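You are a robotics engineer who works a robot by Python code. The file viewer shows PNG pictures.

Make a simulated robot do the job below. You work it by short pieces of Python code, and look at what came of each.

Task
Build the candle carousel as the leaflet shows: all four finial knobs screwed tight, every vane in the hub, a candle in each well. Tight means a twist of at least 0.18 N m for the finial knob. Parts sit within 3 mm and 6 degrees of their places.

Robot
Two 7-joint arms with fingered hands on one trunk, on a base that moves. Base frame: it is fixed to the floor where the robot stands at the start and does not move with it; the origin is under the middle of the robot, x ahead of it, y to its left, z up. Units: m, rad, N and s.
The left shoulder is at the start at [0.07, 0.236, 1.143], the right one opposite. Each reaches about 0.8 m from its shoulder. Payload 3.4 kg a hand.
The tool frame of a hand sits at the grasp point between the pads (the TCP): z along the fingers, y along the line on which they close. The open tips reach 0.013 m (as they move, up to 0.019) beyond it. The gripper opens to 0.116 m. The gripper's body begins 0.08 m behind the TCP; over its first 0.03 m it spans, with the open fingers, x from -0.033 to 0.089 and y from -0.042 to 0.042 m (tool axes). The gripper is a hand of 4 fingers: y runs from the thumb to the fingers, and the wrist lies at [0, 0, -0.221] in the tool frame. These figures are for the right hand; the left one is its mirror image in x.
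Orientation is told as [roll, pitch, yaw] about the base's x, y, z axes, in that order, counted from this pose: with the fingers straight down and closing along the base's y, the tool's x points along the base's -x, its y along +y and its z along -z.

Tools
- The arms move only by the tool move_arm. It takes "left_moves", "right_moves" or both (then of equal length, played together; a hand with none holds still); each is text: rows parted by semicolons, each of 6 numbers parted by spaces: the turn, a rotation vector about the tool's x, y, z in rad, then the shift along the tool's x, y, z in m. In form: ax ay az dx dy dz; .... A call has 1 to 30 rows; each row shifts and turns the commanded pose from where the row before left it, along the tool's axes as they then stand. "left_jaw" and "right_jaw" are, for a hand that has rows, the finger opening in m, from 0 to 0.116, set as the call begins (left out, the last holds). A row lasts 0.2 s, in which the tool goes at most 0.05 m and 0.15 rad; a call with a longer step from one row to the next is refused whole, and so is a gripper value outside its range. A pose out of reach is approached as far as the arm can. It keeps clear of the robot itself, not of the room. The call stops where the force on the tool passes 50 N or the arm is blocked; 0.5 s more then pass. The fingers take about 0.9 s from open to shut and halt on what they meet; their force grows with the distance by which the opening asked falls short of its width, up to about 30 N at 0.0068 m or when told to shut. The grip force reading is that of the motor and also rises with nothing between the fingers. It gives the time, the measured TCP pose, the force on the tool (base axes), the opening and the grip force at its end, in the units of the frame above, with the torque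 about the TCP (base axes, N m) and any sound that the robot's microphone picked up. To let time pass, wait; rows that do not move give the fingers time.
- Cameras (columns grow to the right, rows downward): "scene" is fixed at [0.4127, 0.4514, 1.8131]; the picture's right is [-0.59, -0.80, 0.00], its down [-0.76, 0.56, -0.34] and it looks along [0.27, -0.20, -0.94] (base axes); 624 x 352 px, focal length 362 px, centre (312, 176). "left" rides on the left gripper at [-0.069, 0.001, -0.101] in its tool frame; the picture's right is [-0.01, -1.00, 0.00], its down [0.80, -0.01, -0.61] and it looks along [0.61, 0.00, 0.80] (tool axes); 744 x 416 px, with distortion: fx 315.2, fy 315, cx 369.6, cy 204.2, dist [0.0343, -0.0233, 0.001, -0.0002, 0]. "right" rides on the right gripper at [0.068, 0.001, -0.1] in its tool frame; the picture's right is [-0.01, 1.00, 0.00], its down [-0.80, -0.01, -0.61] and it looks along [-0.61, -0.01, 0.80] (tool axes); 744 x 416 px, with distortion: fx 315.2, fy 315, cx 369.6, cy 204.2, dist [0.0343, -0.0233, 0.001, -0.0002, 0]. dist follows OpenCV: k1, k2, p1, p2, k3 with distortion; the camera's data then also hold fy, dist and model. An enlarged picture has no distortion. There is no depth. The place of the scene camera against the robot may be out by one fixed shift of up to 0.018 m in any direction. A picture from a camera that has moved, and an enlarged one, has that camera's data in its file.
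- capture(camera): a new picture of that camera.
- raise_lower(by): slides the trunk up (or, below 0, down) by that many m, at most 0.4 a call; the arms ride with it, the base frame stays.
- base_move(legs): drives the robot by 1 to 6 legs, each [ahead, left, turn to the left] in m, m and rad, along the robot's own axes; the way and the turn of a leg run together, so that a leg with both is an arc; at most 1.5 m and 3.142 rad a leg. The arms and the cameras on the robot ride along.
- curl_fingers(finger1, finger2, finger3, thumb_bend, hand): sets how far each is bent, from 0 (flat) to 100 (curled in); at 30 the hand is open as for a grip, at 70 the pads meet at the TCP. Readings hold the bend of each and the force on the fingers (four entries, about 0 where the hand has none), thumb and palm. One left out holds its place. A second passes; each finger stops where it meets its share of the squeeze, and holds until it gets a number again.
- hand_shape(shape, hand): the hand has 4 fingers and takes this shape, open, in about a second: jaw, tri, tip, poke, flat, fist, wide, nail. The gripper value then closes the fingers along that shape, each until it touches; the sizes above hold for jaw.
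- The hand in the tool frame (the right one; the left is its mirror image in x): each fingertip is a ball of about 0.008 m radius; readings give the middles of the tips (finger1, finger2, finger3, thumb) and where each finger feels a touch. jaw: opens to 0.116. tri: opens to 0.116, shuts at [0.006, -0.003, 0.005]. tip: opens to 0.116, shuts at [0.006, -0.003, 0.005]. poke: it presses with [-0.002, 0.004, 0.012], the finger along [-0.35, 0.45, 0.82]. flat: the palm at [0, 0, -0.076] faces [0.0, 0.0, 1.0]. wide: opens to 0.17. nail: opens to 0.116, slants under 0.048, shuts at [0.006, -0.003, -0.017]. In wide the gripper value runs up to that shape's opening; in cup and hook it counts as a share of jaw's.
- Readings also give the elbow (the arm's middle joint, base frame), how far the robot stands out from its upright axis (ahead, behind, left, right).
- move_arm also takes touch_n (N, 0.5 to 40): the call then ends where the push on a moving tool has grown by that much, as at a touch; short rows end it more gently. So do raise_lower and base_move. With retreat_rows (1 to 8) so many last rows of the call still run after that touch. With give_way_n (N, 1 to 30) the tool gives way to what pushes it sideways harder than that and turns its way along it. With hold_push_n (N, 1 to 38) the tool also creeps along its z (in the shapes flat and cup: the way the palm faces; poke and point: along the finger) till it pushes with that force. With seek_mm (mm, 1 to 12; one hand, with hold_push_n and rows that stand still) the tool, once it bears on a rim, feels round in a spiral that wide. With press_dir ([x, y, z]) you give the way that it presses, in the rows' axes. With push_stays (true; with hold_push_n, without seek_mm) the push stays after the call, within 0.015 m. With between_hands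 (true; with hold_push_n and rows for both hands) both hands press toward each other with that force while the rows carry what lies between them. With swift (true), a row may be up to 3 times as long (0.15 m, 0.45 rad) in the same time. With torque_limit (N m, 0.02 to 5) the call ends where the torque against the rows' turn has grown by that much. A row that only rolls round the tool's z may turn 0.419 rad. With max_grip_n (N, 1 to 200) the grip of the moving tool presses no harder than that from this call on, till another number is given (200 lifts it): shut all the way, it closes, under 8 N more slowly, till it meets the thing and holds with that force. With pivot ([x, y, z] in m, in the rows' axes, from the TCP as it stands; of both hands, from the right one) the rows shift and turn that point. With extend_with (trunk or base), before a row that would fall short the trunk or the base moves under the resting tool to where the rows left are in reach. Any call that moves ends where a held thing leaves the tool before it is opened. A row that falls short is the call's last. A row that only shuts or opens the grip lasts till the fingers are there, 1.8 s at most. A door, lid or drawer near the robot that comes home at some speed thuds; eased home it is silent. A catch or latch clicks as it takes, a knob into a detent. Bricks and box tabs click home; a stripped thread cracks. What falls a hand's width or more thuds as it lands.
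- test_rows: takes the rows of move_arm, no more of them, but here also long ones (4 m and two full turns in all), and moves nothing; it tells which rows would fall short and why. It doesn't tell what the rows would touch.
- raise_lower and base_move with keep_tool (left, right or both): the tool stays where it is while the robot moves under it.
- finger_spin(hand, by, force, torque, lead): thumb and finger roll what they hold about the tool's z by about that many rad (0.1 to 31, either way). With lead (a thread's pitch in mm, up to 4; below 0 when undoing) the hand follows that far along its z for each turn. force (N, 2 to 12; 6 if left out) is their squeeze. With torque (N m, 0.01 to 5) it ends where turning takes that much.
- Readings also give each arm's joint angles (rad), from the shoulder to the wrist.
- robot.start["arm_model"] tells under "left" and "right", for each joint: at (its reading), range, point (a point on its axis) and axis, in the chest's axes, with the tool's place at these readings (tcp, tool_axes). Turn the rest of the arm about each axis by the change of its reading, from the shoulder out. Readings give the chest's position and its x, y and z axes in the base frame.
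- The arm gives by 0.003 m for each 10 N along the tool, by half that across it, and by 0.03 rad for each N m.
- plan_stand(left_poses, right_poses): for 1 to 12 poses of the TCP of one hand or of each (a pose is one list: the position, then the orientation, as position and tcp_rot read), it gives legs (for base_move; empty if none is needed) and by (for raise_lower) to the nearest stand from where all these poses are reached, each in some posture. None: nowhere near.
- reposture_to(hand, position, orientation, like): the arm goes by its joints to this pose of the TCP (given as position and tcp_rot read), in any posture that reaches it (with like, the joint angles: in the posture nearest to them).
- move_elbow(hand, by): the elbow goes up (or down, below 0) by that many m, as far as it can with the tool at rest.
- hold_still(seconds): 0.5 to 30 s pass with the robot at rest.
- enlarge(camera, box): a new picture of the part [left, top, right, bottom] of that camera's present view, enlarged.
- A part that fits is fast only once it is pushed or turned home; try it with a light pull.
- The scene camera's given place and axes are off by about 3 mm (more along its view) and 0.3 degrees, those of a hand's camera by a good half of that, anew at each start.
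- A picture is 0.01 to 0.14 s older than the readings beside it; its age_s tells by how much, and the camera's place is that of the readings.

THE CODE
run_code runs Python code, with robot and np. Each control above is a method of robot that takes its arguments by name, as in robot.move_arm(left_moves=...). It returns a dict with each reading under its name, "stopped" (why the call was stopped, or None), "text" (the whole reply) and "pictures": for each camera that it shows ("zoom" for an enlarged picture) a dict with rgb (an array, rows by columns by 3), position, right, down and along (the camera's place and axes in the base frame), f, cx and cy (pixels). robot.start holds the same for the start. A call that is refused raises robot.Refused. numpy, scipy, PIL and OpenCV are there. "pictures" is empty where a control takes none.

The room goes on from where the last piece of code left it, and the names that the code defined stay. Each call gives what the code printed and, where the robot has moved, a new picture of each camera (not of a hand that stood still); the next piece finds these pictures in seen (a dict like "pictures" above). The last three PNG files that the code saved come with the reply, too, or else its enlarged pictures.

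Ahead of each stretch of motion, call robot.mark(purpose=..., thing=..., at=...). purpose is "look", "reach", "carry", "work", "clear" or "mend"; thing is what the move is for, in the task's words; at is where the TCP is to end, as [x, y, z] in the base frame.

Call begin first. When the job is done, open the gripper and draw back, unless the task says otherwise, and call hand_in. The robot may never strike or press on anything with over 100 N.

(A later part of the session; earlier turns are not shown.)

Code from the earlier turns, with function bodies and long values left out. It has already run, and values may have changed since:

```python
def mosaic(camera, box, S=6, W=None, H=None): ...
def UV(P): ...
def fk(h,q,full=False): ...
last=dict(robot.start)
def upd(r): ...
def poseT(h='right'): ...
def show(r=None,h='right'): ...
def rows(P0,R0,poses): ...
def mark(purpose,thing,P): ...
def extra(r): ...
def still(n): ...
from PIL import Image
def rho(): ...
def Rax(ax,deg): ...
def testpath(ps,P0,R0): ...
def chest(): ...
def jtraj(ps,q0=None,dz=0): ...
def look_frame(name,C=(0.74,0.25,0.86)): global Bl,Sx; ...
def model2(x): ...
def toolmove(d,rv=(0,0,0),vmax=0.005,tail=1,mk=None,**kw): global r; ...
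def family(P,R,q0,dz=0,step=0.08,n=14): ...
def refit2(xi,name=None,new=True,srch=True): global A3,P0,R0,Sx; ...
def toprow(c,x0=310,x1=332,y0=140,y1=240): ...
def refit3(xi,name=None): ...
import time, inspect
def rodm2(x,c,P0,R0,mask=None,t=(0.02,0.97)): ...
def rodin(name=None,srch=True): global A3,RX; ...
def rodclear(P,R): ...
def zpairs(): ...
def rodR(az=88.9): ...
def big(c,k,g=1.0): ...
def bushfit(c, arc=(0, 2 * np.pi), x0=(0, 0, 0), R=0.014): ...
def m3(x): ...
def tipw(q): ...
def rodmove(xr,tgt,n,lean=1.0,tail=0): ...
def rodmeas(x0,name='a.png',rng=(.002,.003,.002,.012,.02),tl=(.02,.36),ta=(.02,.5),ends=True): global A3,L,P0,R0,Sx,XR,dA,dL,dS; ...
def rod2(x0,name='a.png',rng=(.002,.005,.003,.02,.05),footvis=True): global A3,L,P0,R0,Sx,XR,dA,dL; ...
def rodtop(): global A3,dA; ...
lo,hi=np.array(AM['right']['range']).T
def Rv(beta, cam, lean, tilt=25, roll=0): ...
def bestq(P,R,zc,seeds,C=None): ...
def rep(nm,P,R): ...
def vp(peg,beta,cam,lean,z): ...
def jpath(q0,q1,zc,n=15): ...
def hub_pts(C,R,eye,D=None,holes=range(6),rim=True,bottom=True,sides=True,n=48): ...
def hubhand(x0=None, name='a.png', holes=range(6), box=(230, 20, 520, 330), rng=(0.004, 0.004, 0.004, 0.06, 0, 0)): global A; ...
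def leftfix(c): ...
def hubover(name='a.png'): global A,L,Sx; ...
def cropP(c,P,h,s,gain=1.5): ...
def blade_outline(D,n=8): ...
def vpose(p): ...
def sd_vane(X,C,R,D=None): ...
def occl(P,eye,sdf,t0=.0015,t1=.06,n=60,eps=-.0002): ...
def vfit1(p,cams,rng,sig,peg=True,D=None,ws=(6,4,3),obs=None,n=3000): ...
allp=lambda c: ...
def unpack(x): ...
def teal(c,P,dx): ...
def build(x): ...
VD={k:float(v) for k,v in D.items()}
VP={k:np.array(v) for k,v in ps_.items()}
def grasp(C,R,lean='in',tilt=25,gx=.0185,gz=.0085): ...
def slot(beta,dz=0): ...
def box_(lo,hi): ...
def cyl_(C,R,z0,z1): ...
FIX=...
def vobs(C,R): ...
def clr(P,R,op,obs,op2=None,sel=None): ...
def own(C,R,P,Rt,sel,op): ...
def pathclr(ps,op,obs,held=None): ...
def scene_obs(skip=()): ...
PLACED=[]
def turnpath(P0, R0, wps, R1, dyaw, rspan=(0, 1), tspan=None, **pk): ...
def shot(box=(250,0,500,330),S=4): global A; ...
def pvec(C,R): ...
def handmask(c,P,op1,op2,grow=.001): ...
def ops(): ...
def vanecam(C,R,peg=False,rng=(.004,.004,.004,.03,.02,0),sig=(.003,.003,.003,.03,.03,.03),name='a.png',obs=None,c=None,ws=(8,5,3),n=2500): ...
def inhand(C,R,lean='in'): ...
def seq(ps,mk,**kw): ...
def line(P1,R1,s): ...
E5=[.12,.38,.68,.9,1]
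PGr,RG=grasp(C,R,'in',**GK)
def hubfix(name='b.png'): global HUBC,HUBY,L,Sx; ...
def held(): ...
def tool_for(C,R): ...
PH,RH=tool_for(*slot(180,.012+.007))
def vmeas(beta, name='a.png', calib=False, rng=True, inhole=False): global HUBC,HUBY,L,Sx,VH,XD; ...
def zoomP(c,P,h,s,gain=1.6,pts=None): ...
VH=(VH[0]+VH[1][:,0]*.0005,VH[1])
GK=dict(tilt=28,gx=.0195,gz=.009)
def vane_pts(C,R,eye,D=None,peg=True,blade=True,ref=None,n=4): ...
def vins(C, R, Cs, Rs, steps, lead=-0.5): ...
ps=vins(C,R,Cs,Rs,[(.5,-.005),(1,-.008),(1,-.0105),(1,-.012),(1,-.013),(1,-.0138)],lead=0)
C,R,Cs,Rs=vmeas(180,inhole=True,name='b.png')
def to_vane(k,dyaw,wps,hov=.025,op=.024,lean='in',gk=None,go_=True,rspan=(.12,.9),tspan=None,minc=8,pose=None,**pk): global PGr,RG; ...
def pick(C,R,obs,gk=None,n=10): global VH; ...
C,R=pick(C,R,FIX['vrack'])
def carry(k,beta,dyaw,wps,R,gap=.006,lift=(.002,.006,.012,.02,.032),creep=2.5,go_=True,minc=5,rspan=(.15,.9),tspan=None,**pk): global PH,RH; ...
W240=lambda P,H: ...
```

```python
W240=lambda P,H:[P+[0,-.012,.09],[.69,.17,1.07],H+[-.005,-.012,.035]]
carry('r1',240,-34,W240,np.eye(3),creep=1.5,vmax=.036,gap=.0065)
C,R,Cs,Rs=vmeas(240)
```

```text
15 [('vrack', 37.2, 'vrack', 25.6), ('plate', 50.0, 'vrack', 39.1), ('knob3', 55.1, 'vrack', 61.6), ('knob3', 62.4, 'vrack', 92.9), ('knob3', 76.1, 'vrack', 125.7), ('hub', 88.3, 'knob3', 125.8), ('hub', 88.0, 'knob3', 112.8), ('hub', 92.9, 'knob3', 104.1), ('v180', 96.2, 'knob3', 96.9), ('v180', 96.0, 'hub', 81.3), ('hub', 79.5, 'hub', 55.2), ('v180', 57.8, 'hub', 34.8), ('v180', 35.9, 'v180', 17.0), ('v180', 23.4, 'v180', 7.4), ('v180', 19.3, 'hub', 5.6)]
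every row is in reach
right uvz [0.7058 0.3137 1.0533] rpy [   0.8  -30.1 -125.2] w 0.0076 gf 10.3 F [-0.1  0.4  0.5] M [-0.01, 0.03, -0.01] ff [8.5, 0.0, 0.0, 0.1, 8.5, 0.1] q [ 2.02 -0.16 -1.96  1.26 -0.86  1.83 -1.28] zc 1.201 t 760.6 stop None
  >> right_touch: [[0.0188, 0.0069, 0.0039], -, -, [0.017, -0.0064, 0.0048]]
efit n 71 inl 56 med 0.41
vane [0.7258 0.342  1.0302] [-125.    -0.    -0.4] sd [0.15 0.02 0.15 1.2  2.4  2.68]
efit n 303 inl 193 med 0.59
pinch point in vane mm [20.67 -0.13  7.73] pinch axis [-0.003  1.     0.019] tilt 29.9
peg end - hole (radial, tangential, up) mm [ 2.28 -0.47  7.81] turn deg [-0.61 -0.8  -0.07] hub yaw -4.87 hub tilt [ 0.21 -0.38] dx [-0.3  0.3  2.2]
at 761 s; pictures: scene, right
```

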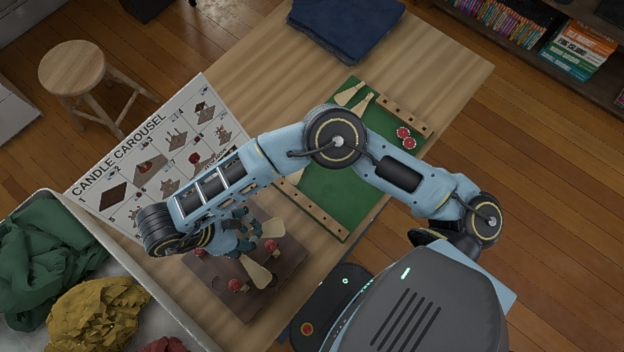

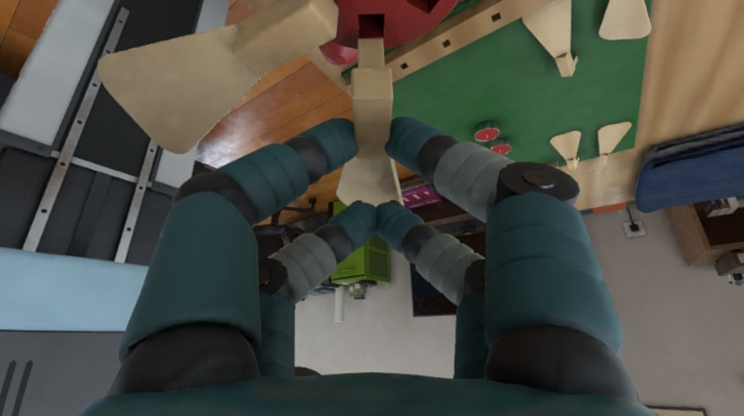

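View /workdir/runs/start0/a.png

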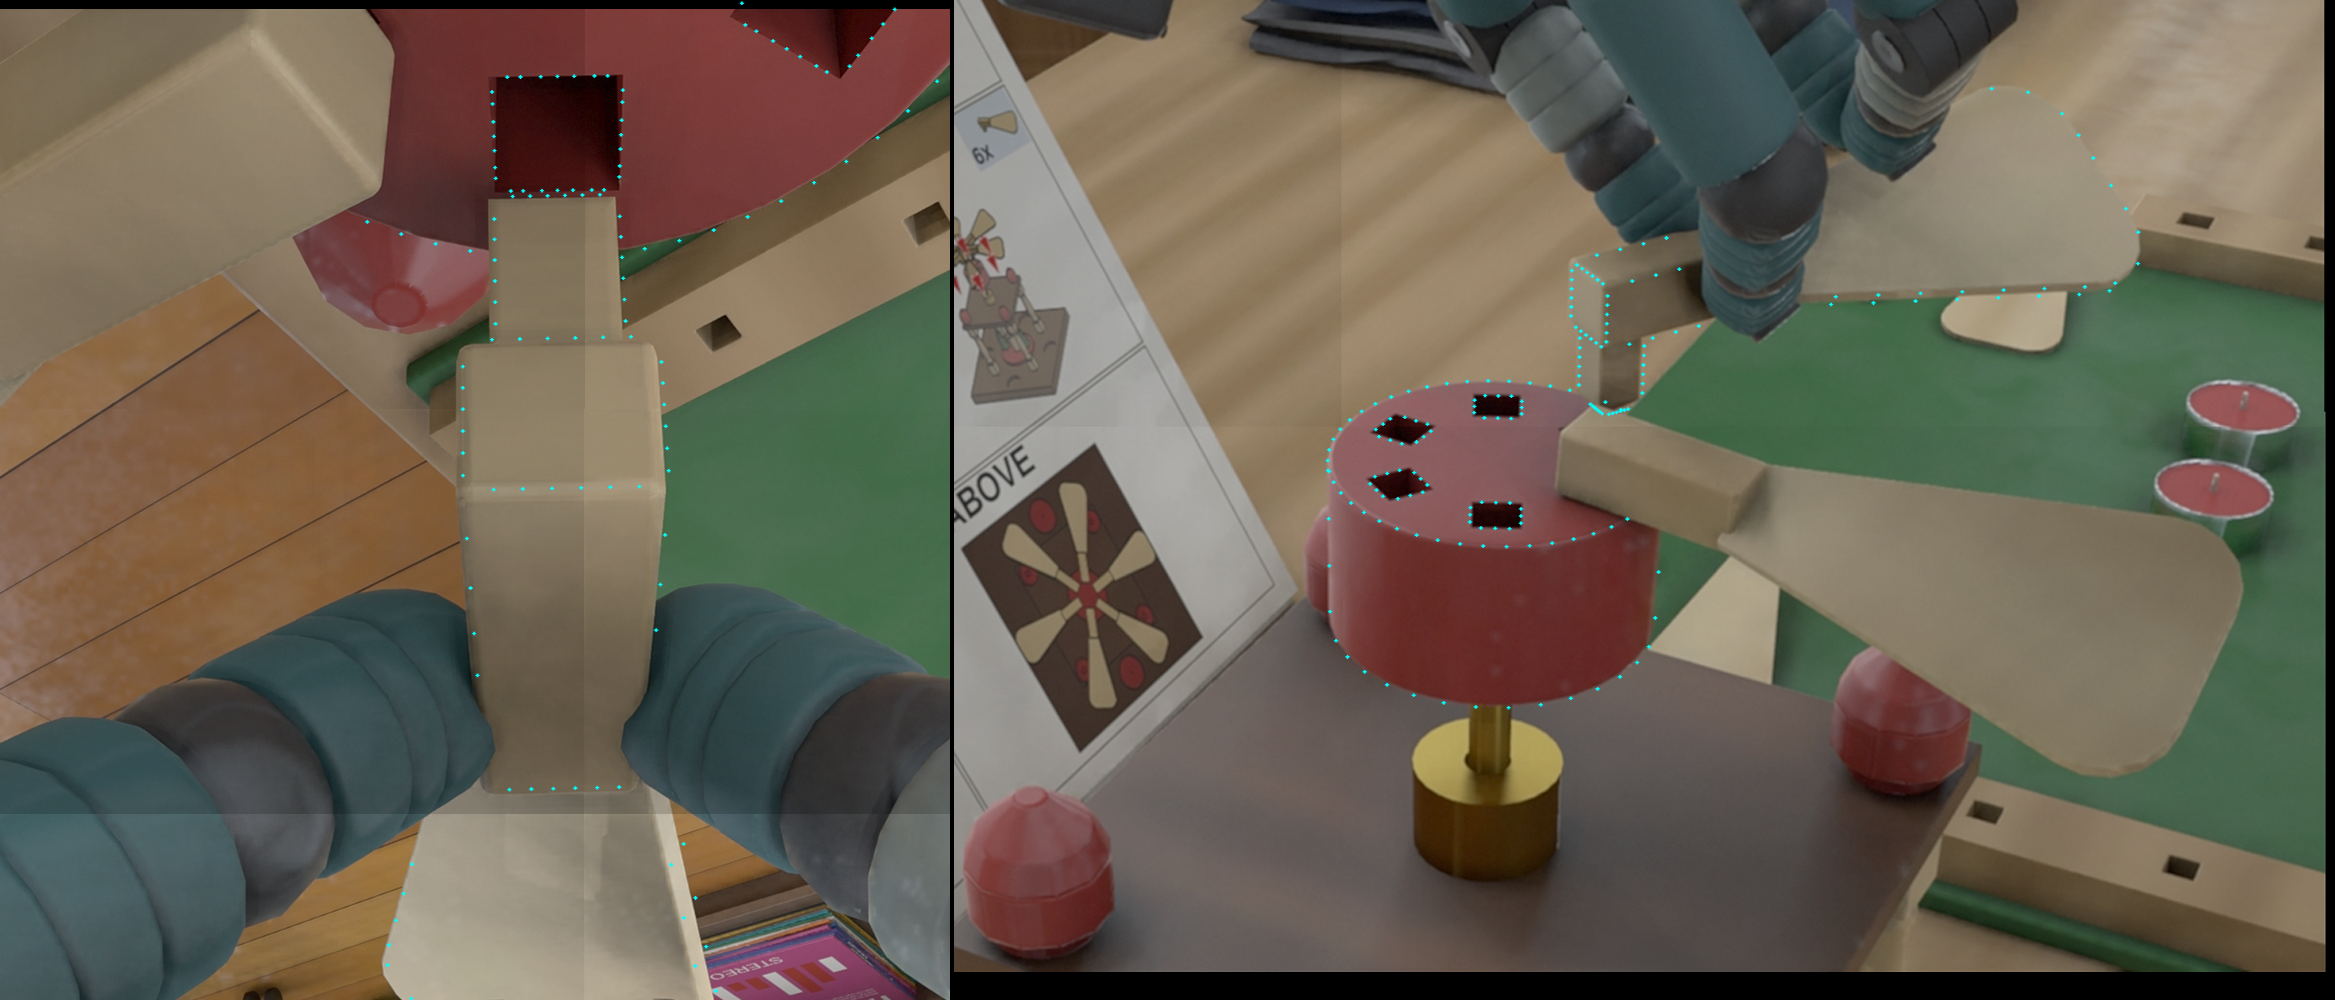

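```python
C=C+Rs@[.0001,-.0002,0]
ps=vins(C,R,Cs,Rs,[(.45,.0066),(.9,.0048),(1,.003),(1,.0016),(1,.0003),(1,-.0012),(1,-.003)])
seq(ps,('carry','vane'),touch_n=3)
C,R,Cs,Rs=vmeas(240,inhole=True)
Z=mosaic('right',[300,0,440,130],S=5);Image.fromarray(big(Z,1,1.4)).save('b.png')
```

```text
right uvz [0.7059 0.3169 1.0407] rpy [   1.5  -30.  -125.5] w 0.0076 gf 9.9 F [-0.   0.3 -0.4] M [0.01, 0.0, -0.01] ff [8.5, 0.1, 0.1, 0.0, 8.4, 0.0] q [ 2.   -0.17 -1.96  1.26 -0.88  1.8  -1.27] zc 1.201 t 762.4 stop None
  >> right_touch: [[0.0196, 0.006, 0.0044], -, -, [0.0177, -0.0053, 0.0037]]
efit n 50 inl 44 med 0.38
vane [0.7269 0.3441 1.0204] [-125.3   -0.2    0.2] sd [0.23 0.04 0.2  0.75 2.14 4.17]
efit n 270 inl 194 med 0.5
pinch point in vane mm [20.66 -0.14  7.93] pinch axis [-0.008  1.     0.016] tilt 29.8
peg end - hole (radial, tangential, up) mm [ 0.06 -0.32 -3.76] turn deg [ 0.19 -0.07  0.03] hub yaw -5.28 hub tilt [-0.14 -0.04] dx [-0.3 -0.1  0.5]
at 762 s; pictures: scene, right, b.png
```

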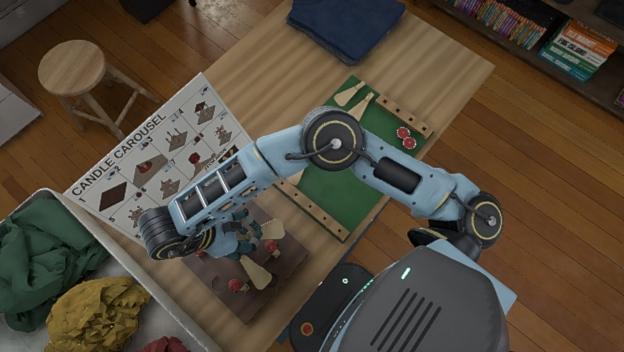

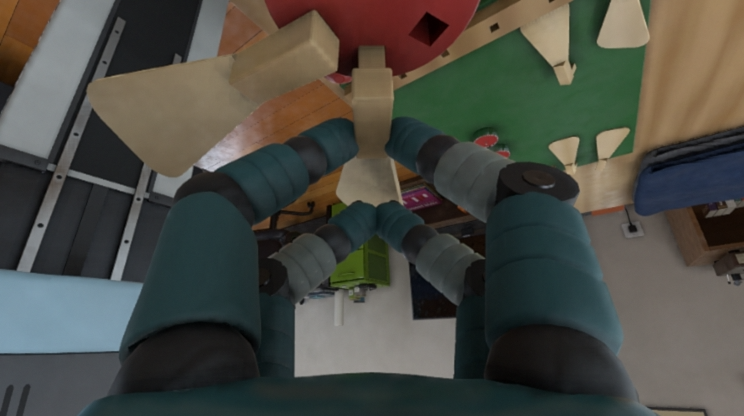

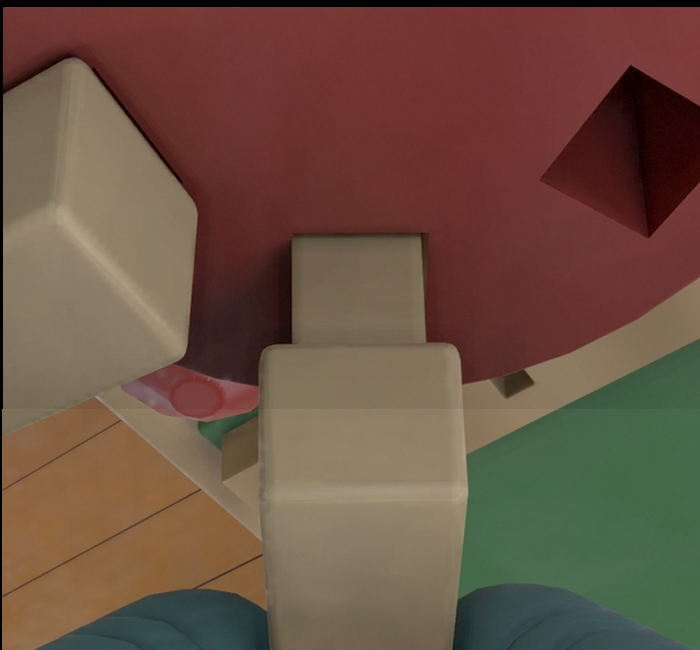

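```python
def seat(beta):
    global C,R,Cs,Rs
    z=(Rs.T@(C-R[:,2]*VD['pl']-Cs))[2];zs=z+(-.0136-z)*np.array([.2,.5,.75,.9,1])
    seq(vins(C,R,Cs,Rs,[(min(1,.5*(i+1)),a) for i,a in enumerate(zs)],lead=0),('work','vane'),touch_n=3)
    C,R,Cs,Rs=vmeas(beta,inhole=True,name='c.png');z=(Rs.T@(C-R[:,2]*VD['pl']-Cs))[2];assert z<-.0118,z
    PLACED.append(beta)
seat(240)
pre,ps=to_vane('r3',35,lambda P:[P+[0,0,.05],[.83,.20,1.06],[.852,.115,.92]],op=.022,go_=False)
```

```text
right uvz [0.7076 0.3166 1.0311] rpy [   1.4  -29.9 -125.5] w 0.0076 gf 9.5 F [-0.7 -0.2  0.7] M [0.02, 0.0, 0.02] ff [8.6, 0.0, 0.0, 0.0, 8.5, 0.0] q [ 1.98 -0.17 -1.97  1.26 -0.89  1.79 -1.27] zc 1.201 t 763.8 stop None
  >> right_touch: [[0.02, 0.006, 0.0044], -, -, [0.0177, -0.0064, 0.0034]]
efit n 52 inl 45 med 0.34
vane [0.7268 0.3459 1.0121] [-125.     0.7    0.2] sd [0.21 0.04 0.19 0.77 2.3  4.1 ]
efit n 251 inl 170 med 0.62
pinch point in vane mm [20.64 -0.13  7.91] pinch axis [-0.005  1.     0.017] tilt 30.9
peg end - hole (radial, tangential, up) mm [ -0.2    0.28 -12.7 ] turn deg [0.11 0.63 1.38] hub yaw -6.37 hub tilt [ 0.16 -0.24] dx [ 0.1 -1.9 -0.2]
14 [('v240', 20.7), ('v240', 28.9), ('v240', 31.2), ('v240', 49.1), ('v240', 77.7), ('knob1', 91.1), ('knob1', 94.4), ('knob1', 90.4), ('knob1', 73.9), ('knob1', 58.4), ('knob1', 54.5), ('r3', 37.8), ('r3', 22.2), ('r3', 17.3)]
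every row is in reach
at 764 s; pictures: scene, right
```

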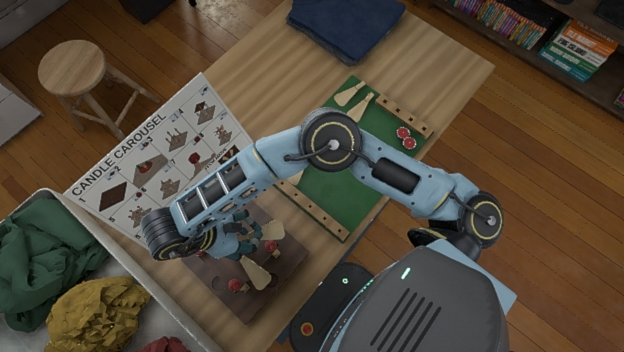

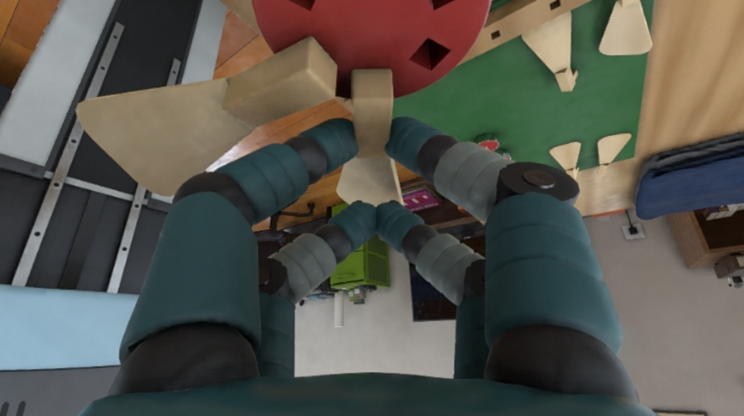

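```python
def armclr(ps,obs,q0=None):
    C0,Ax=chest();Q=jtraj(ps,q0);out=[]
    for q in Q[:,:7]:
        pts=fk('right',q,1)[2];E,Wr=UV(C0+Ax@pts[3]),UV(C0+Ax@pts[5]);X=E+(Wr-E)*np.linspace(0,1,12)[:,None];d={k:(f(X).min()-.055)*1000 for k,f in obs.items()};k=min(d,key=d.get);out.append((round(d[k]),k))
    return min(out),round(float(np.minimum(Q[:,:7]-lo,hi-Q[:,:7]).min()),2)
print(armclr(ps+[(PGr,RG)],scene_obs()))
assert armclr(ps+[(PGr,RG)],scene_obs())[0][0]>25
to_vane('r3',35,lambda P:[P+[0,0,.05],[.83,.20,1.06],[.852,.115,.92]],op=.022,vmax=.038)
hubfix()
shot();C,R=vanecam(*vpose(VP['r3']),obs=FIX['vrack']);inhand(C,R)
GK=dict(tilt=28,gx=.019,gz=.0092)
C,R=pick(C,R,FIX['vrack'])
W300=lambda P,H:[P+[0,-.012,.09],[.83,.17,1.07],H+[.008,-.012,.035]]
pre,ps=carry('r3',300,24,W300,np.eye(3),creep=2,vmax=.036,gap=.0065,go_=False);print(armclr(ps,scene_obs()))
```

```text
((62, 'knob1'), 0.11)
15 [('v240', 20.0), ('v240', 28.5), ('v240', 30.7), ('v240', 42.4), ('v240', 68.6), ('hub', 90.2), ('knob1', 92.5), ('knob1', 93.9), ('knob1', 87.8), ('knob1', 67.7), ('knob1', 56.0), ('plate', 53.5), ('r3', 35.1), ('r3', 21.6), ('r3', 17.3)]
every row is in reach
right uvz [0.7085 0.3171 1.0559] rpy [   1.4  -29.9 -125.5] w 0.0223 gf 0.0 F [ 0.4  0.6 -0.7] M [0.03, -0.02, -0.02] ff [0.0, 0.1, 0.0, 0.0, 0.0, 0.0] q [ 2.03 -0.17 -1.96  1.24 -0.85  1.83 -1.29] zc 1.2005 t 766.0 stop None
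right uvz [0.8526 0.1026 0.8479] rpy [ -1.  -26.4 -90.2] w 0.0223 gf 0.2 F [0.4 0.2 0.4] M [0.02, 0.02, 0.0] ff [0.0, 0.1, 0.0, 0.0, 0.0, 0.1] q [ 1.64  0.27 -2.2   1.29 -1.57  1.4  -2.12] zc 1.1982 t 769.6 stop None
efit n 202 inl 143 med 0.67
hub [0.7378 0.3591 1.0121] -6.04
efit n 70 inl 65 med 0.21
vane [0.8535 0.1414 0.8053] [-90.1   1.9  -0.1] sd [0.25 0.04 0.34 0.8  2.24 4.12]
pinch point in vane mm [21.08 -0.41 32.57] pinch axis [ 0.009  1.    -0.014] tilt 28.3
right uvz [0.8538 0.1049 0.8254] rpy [ -0.2 -26.1 -90.1] w 0.0223 gf 0.1 F [0.3 0.2 0.2] M [-0.05, 0.02, 0.02] ff [0.0, 0.0, 0.0, 0.0, 0.1, 0.0] q [ 1.59  0.25 -2.21  1.25 -1.6   1.36 -2.11] zc 1.1982 t 770.9 stop None
efit n 67 inl 60 med 0.24
vane [0.8543 0.1388 0.8049] [-90.    1.9  -0.1] sd [0.23 0.05 0.22 0.94 1.73 4.51]
pinch point in vane mm [18.62  0.17  9.21] pinch axis [-0.  1. -0.] tilt 28.1
right uvz [0.8529 0.106  0.825 ] rpy [ -0.2 -26.1 -90.1] w 0.0059 gf 10.0 F [ 0.6 -0.   1. ] M [0.03, -0.01, 0.02] ff [8.9, 0.0, 0.1, 0.0, 8.9, 0.0] q [ 1.6   0.25 -2.21  1.26 -1.6   1.36 -2.11] zc 1.1982 t 772.8 stop None
  >> right_mean force: [-0.21, 0.1, -0.01]
  >> right_touch: [[0.0186, 0.0083, 0.0042], -, -, [0.0184, -0.0052, 0.0042]]
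efit n 46 inl 37 med 0.37
vane [0.8534 0.1405 0.8053] [-90.2   2.5   0.1] sd [0.38 0.07 0.31 1.2  3.79 7.54]
pinch point in vane mm [19.25 -0.36  8.67] pinch axis [-0.001  1.    -0.006] tilt 28.7
15 [('vrack', 36.3, 'vrack', 23.8), ('vrack', 50.4, 'vrack', 37.8), ('knob1', 64.6, 'vrack', 61.1), ('knob1', 69.7, 'vrack', 93.4), ('knob1', 79.4, 'vrack', 127.1), ('knob1', 93.6, 'knob1', 127.3), ('hub', 104.1, 'knob1', 113.0), ('hub', 103.7, 'knob1', 102.2), ('v240', 101.6, 'knob1', 92.8), ('v240', 89.6, 'knob1', 86.2), ('v240', 75.8, 'hub', 59.5), ('v240', 56.6, 'hub', 36.2), ('v240', 35.6, 'v240', 17.5), ('v240', 22.9, 'v240', 7.7), ('v240', 18.8, 'hub', 5.6)]
every row is in reach
((86, 'knob1'), 0.22)
at 773 s; pictures: scene, right, b.png, a.png
```

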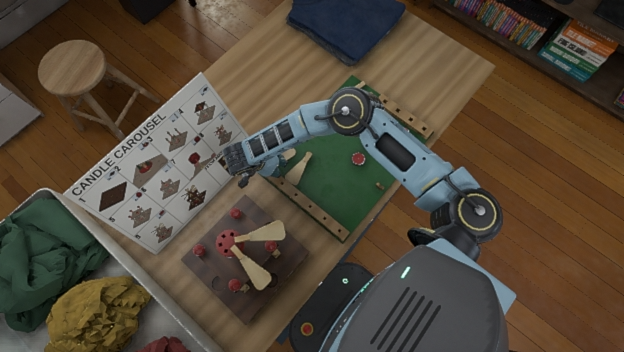

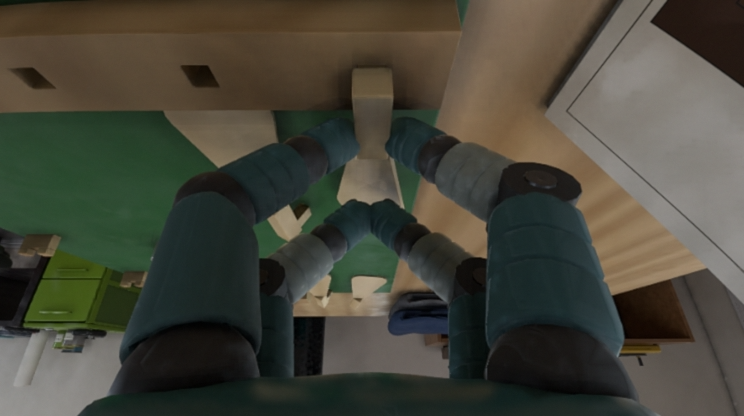

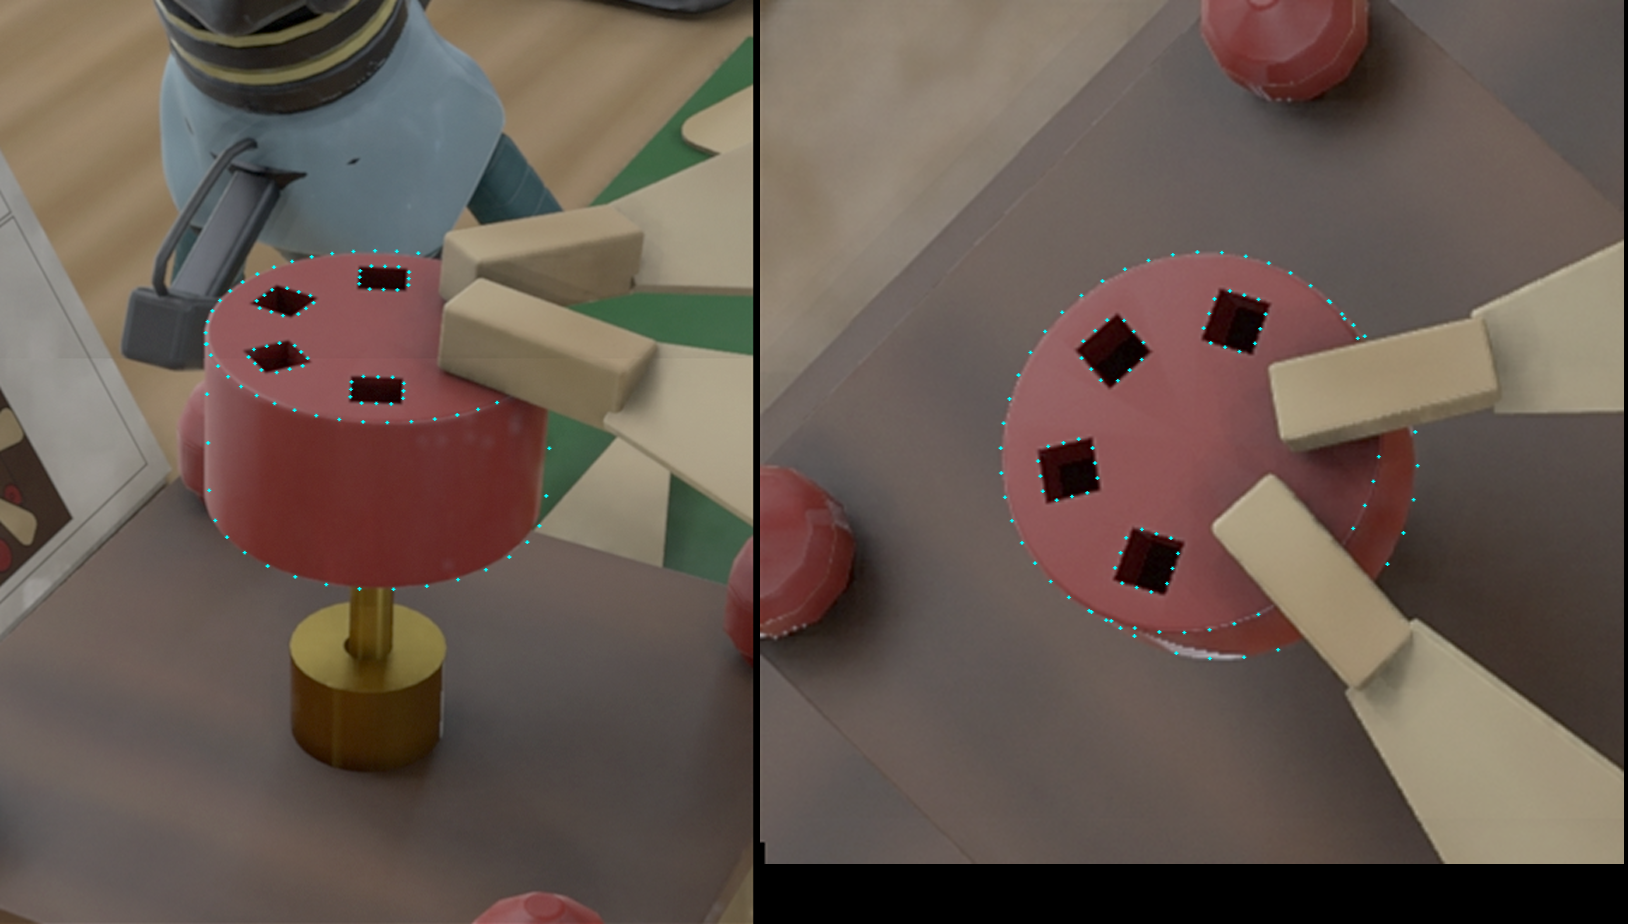

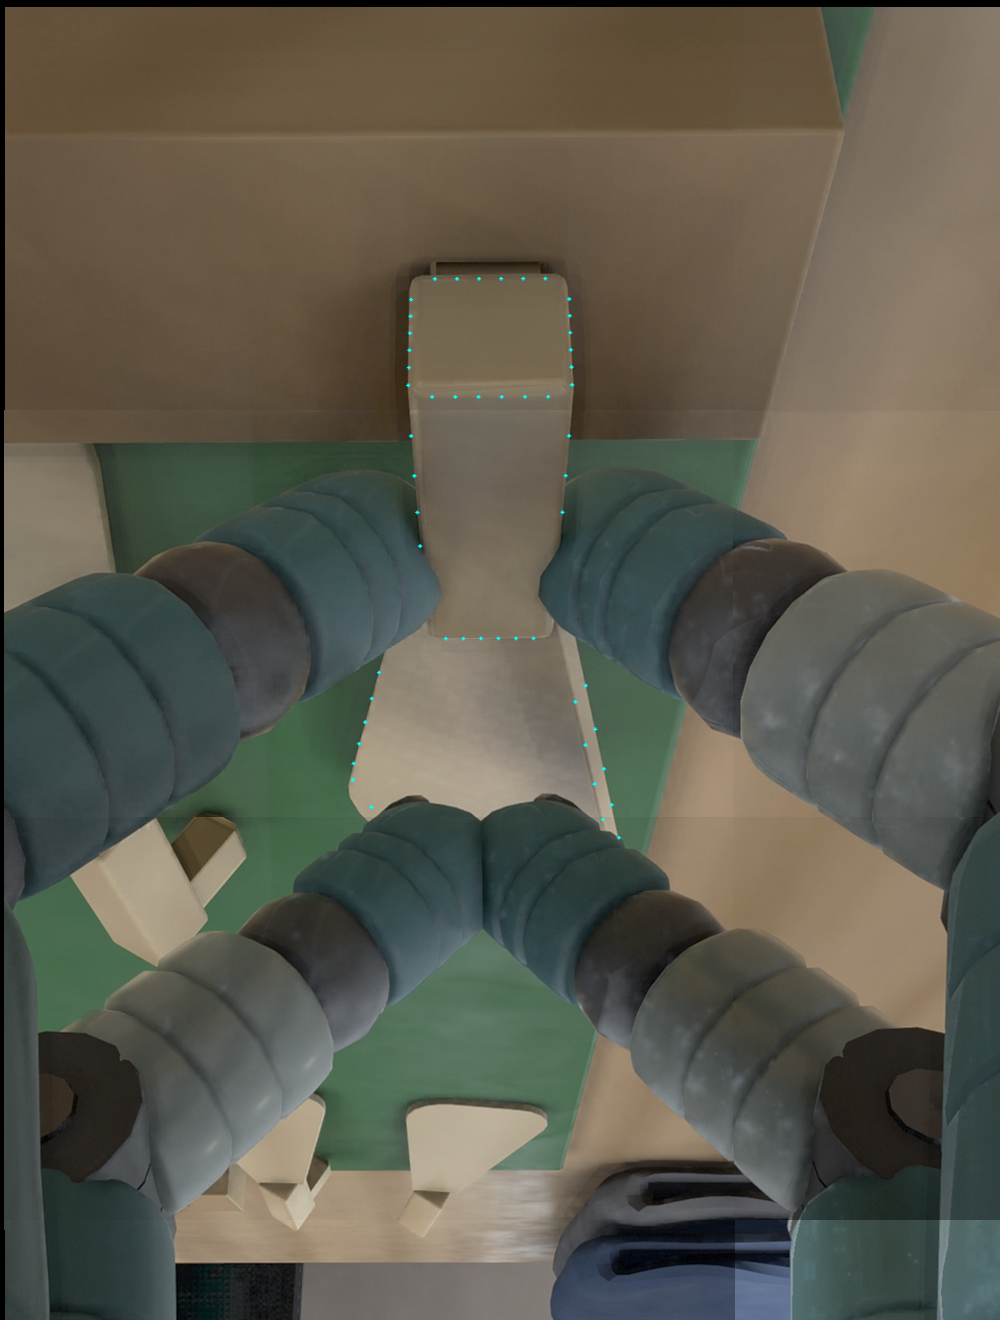

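```python
src=inspect.getsource(vmeas).replace("x,sd=efit(f,np.zeros(len(sig)),sig,ws=(5,3,2),ret=True)","x,sd=efit(f,np.zeros(len(sig)),sig,ws=(8,6,4,4,3),ret=True)");VMSRC=src;exec(src)
carry('r3',300,24,W300,np.eye(3),creep=2,vmax=.036,gap=.0055)
C,R,Cs,Rs=vmeas(300,name='v300.png')
```

```text
15 [('vrack', 36.3, 'vrack', 23.8), ('vrack', 50.4, 'vrack', 37.8), ('knob1', 64.6, 'vrack', 61.1), ('knob1', 69.7, 'vrack', 93.4), ('knob1', 79.4, 'vrack', 127.1), ('knob1', 93.6, 'knob1', 127.4), ('hub', 104.1, 'knob1', 113.0), ('hub', 103.6, 'knob1', 102.2), ('v240', 101.4, 'knob1', 92.6), ('v240', 89.3, 'knob1', 85.8), ('v240', 75.3, 'hub', 59.1), ('v240', 56.0, 'hub', 35.4), ('v240', 35.0, 'v240', 16.9), ('v240', 22.3, 'v240', 7.7), ('v240', 18.2, 'hub', 4.6)]
every row is in reach
right uvz [0.7582 0.3113 1.054 ] rpy [ -0.1 -30.9 -65.8] w 0.006 gf 10.0 F [-0.7 -0.4 -0.5] M [0.0, -0.01, 0.01] ff [9.0, 0.1, 0.0, 0.0, 8.9, 0.0] q [ 2.06 -0.13 -1.9   1.47 -1.3   1.73 -2.11] zc 1.2013 t 777.4 stop None
  >> right_touch: [[0.0188, 0.0072, 0.0038], -, -, [0.0188, -0.0052, 0.0041]]
efit n 69 inl 51 med 0.34
vane [0.7449 0.3423 1.0317] [-65.9  -2.1  -0.9] sd [0.18 0.02 0.2  0.75 2.14 2.46]
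efit n 276 inl 186 med 0.63
pinch point in vane mm [19.36 -0.41  8.66] pinch axis [-0.     1.     0.006] tilt 29.0
peg end - hole (radial, tangential, up) mm [ 1.03 -0.14  6.26] turn deg [-0.95 -2.17  0.42] hub yaw -6.29 hub tilt [ 0.47 -0.2 ] dx [ 0.7 -0.9 -0.4]
at 777 s; pictures: scene, right
```

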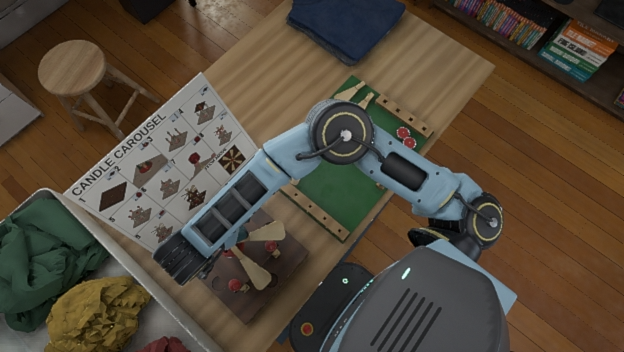

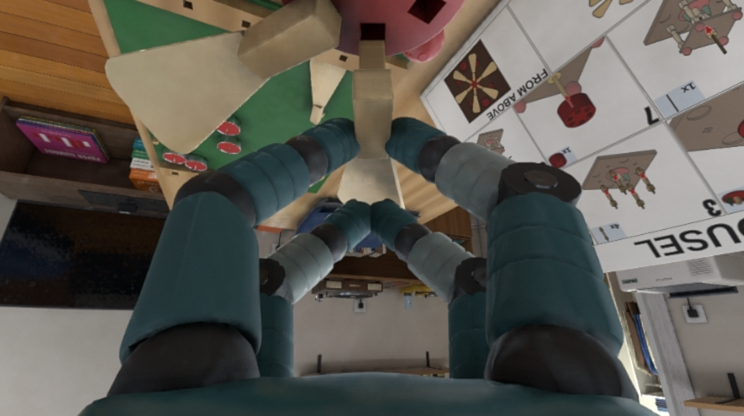

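View /workdir/runs/start0/v300.png

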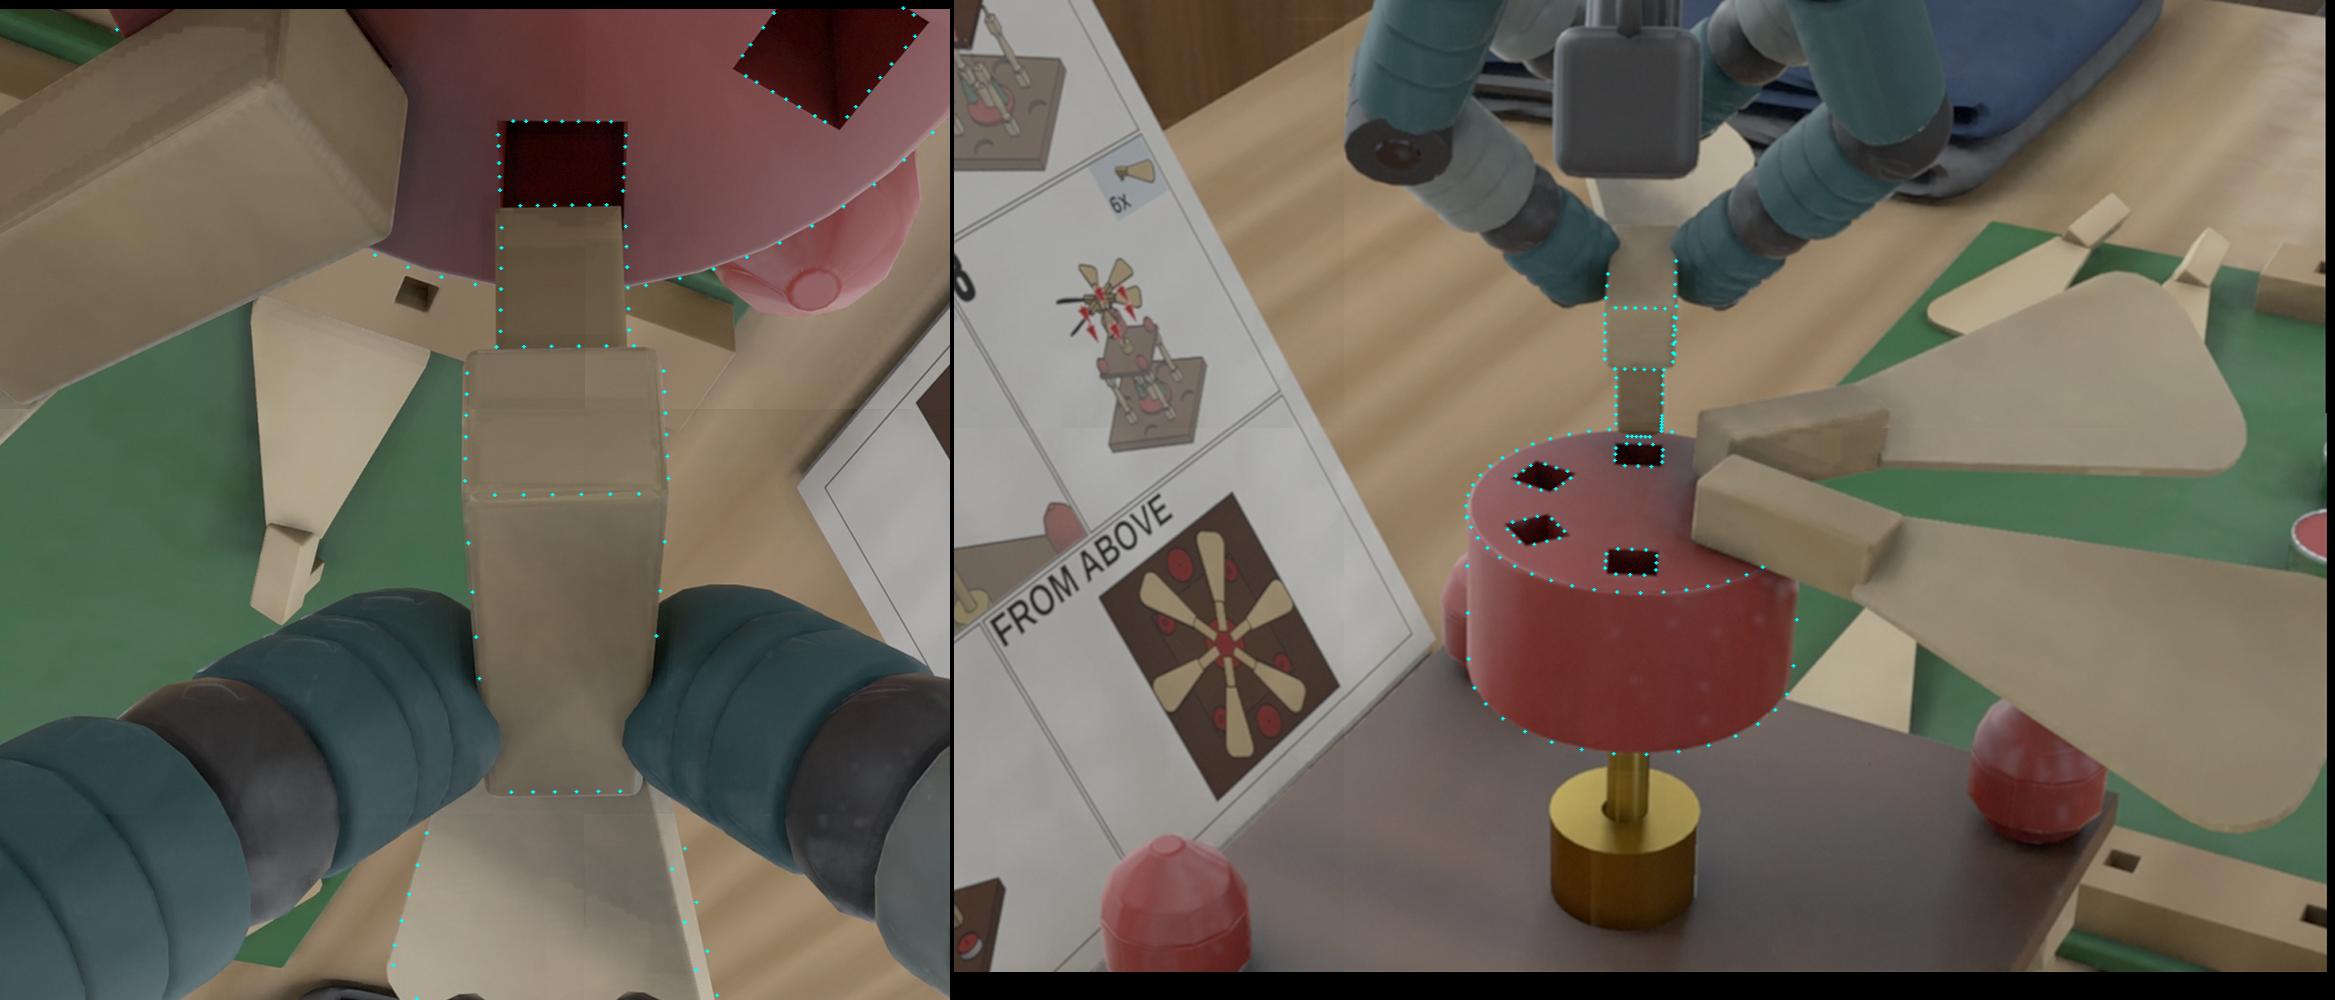

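```python
src=VMSRC.replace("    C,R=C+x[:3],R@Rot.from_rotvec(x[3:6]).as_matrix();A['dx']","    o=f(x);C,R=C+x[:3],R@Rot.from_rotvec(x[3:6]).as_matrix();A['dx']").replace("    o=f(x);montage","    montage");VMSRC=src;exec(src)
def enter(beta):
    global C,R,Cs,Rs
    z=(Rs.T@(C-R[:,2]*VD['pl']-Cs))[2]
    seq(vins(C,R,Cs,Rs,[(.5,z-(z-.003)*.3),(.9,z-(z-.003)*.7),(1,.003),(1,.0016),(1,.0003),(1,-.0012),(1,-.003)],lead=-.2),('carry','vane'),touch_n=3)
    C,R,Cs,Rs=vmeas(beta,inhole=True,name='b.png');z=(Rs.T@(C-R[:,2]*VD['pl']-Cs))[2];assert z<-.001,z
enter(300);seat(300)
```

```text
right uvz [0.7573 0.3115 1.044 ] rpy [  1.  -28.9 -67. ] w 0.0046 gf 10.2 F [ 0.5 -0.4  0.9] M [0.01, 0.02, -0.04] ff [9.4, 0.1, 0.0, 0.0, 9.1, 0.1] q [ 2.05 -0.1  -1.9   1.5  -1.31  1.7  -2.08] zc 1.2013 t 779.2 stop None
  >> right_touch: [[0.0185, 0.006, 0.0041], -, -, [0.0182, -0.0057, 0.0053]]
efit n 52 inl 43 med 0.35
vane [0.746  0.342  1.0242] [-66.4   3.6   1.9] sd [0.22 0.04 0.18 0.8  2.25 4.03]
efit n 251 inl 173 med 0.58
pinch point in vane mm [19.05  0.32  8.85] pinch axis [-0.002  1.    -0.02 ] tilt 32.6
peg end - hole (radial, tangential, up) mm [-0.02 -0.14 -0.5 ] turn deg [1.87 3.43 2.58] hub yaw -9.08 hub tilt [0.29 0.04] dx [-1.6 -1.8 -0.1]
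Traceback (most recent call last):
  File "code323", line 7, in <module>
    enter(300);seat(300)
    ~~~~~^^^^^
  File "code323", line 6, in enter
    C,R,Cs,Rs=vmeas(beta,inhole=True,name='b.png');z=(Rs.T@(C-R[:,2]*VD['pl']-Cs))[2];assert z<-.001,z
                                                                                             ^^^^^^^
AssertionError: -0.0004951138239910271
at 779 s; pictures: scene, right
```

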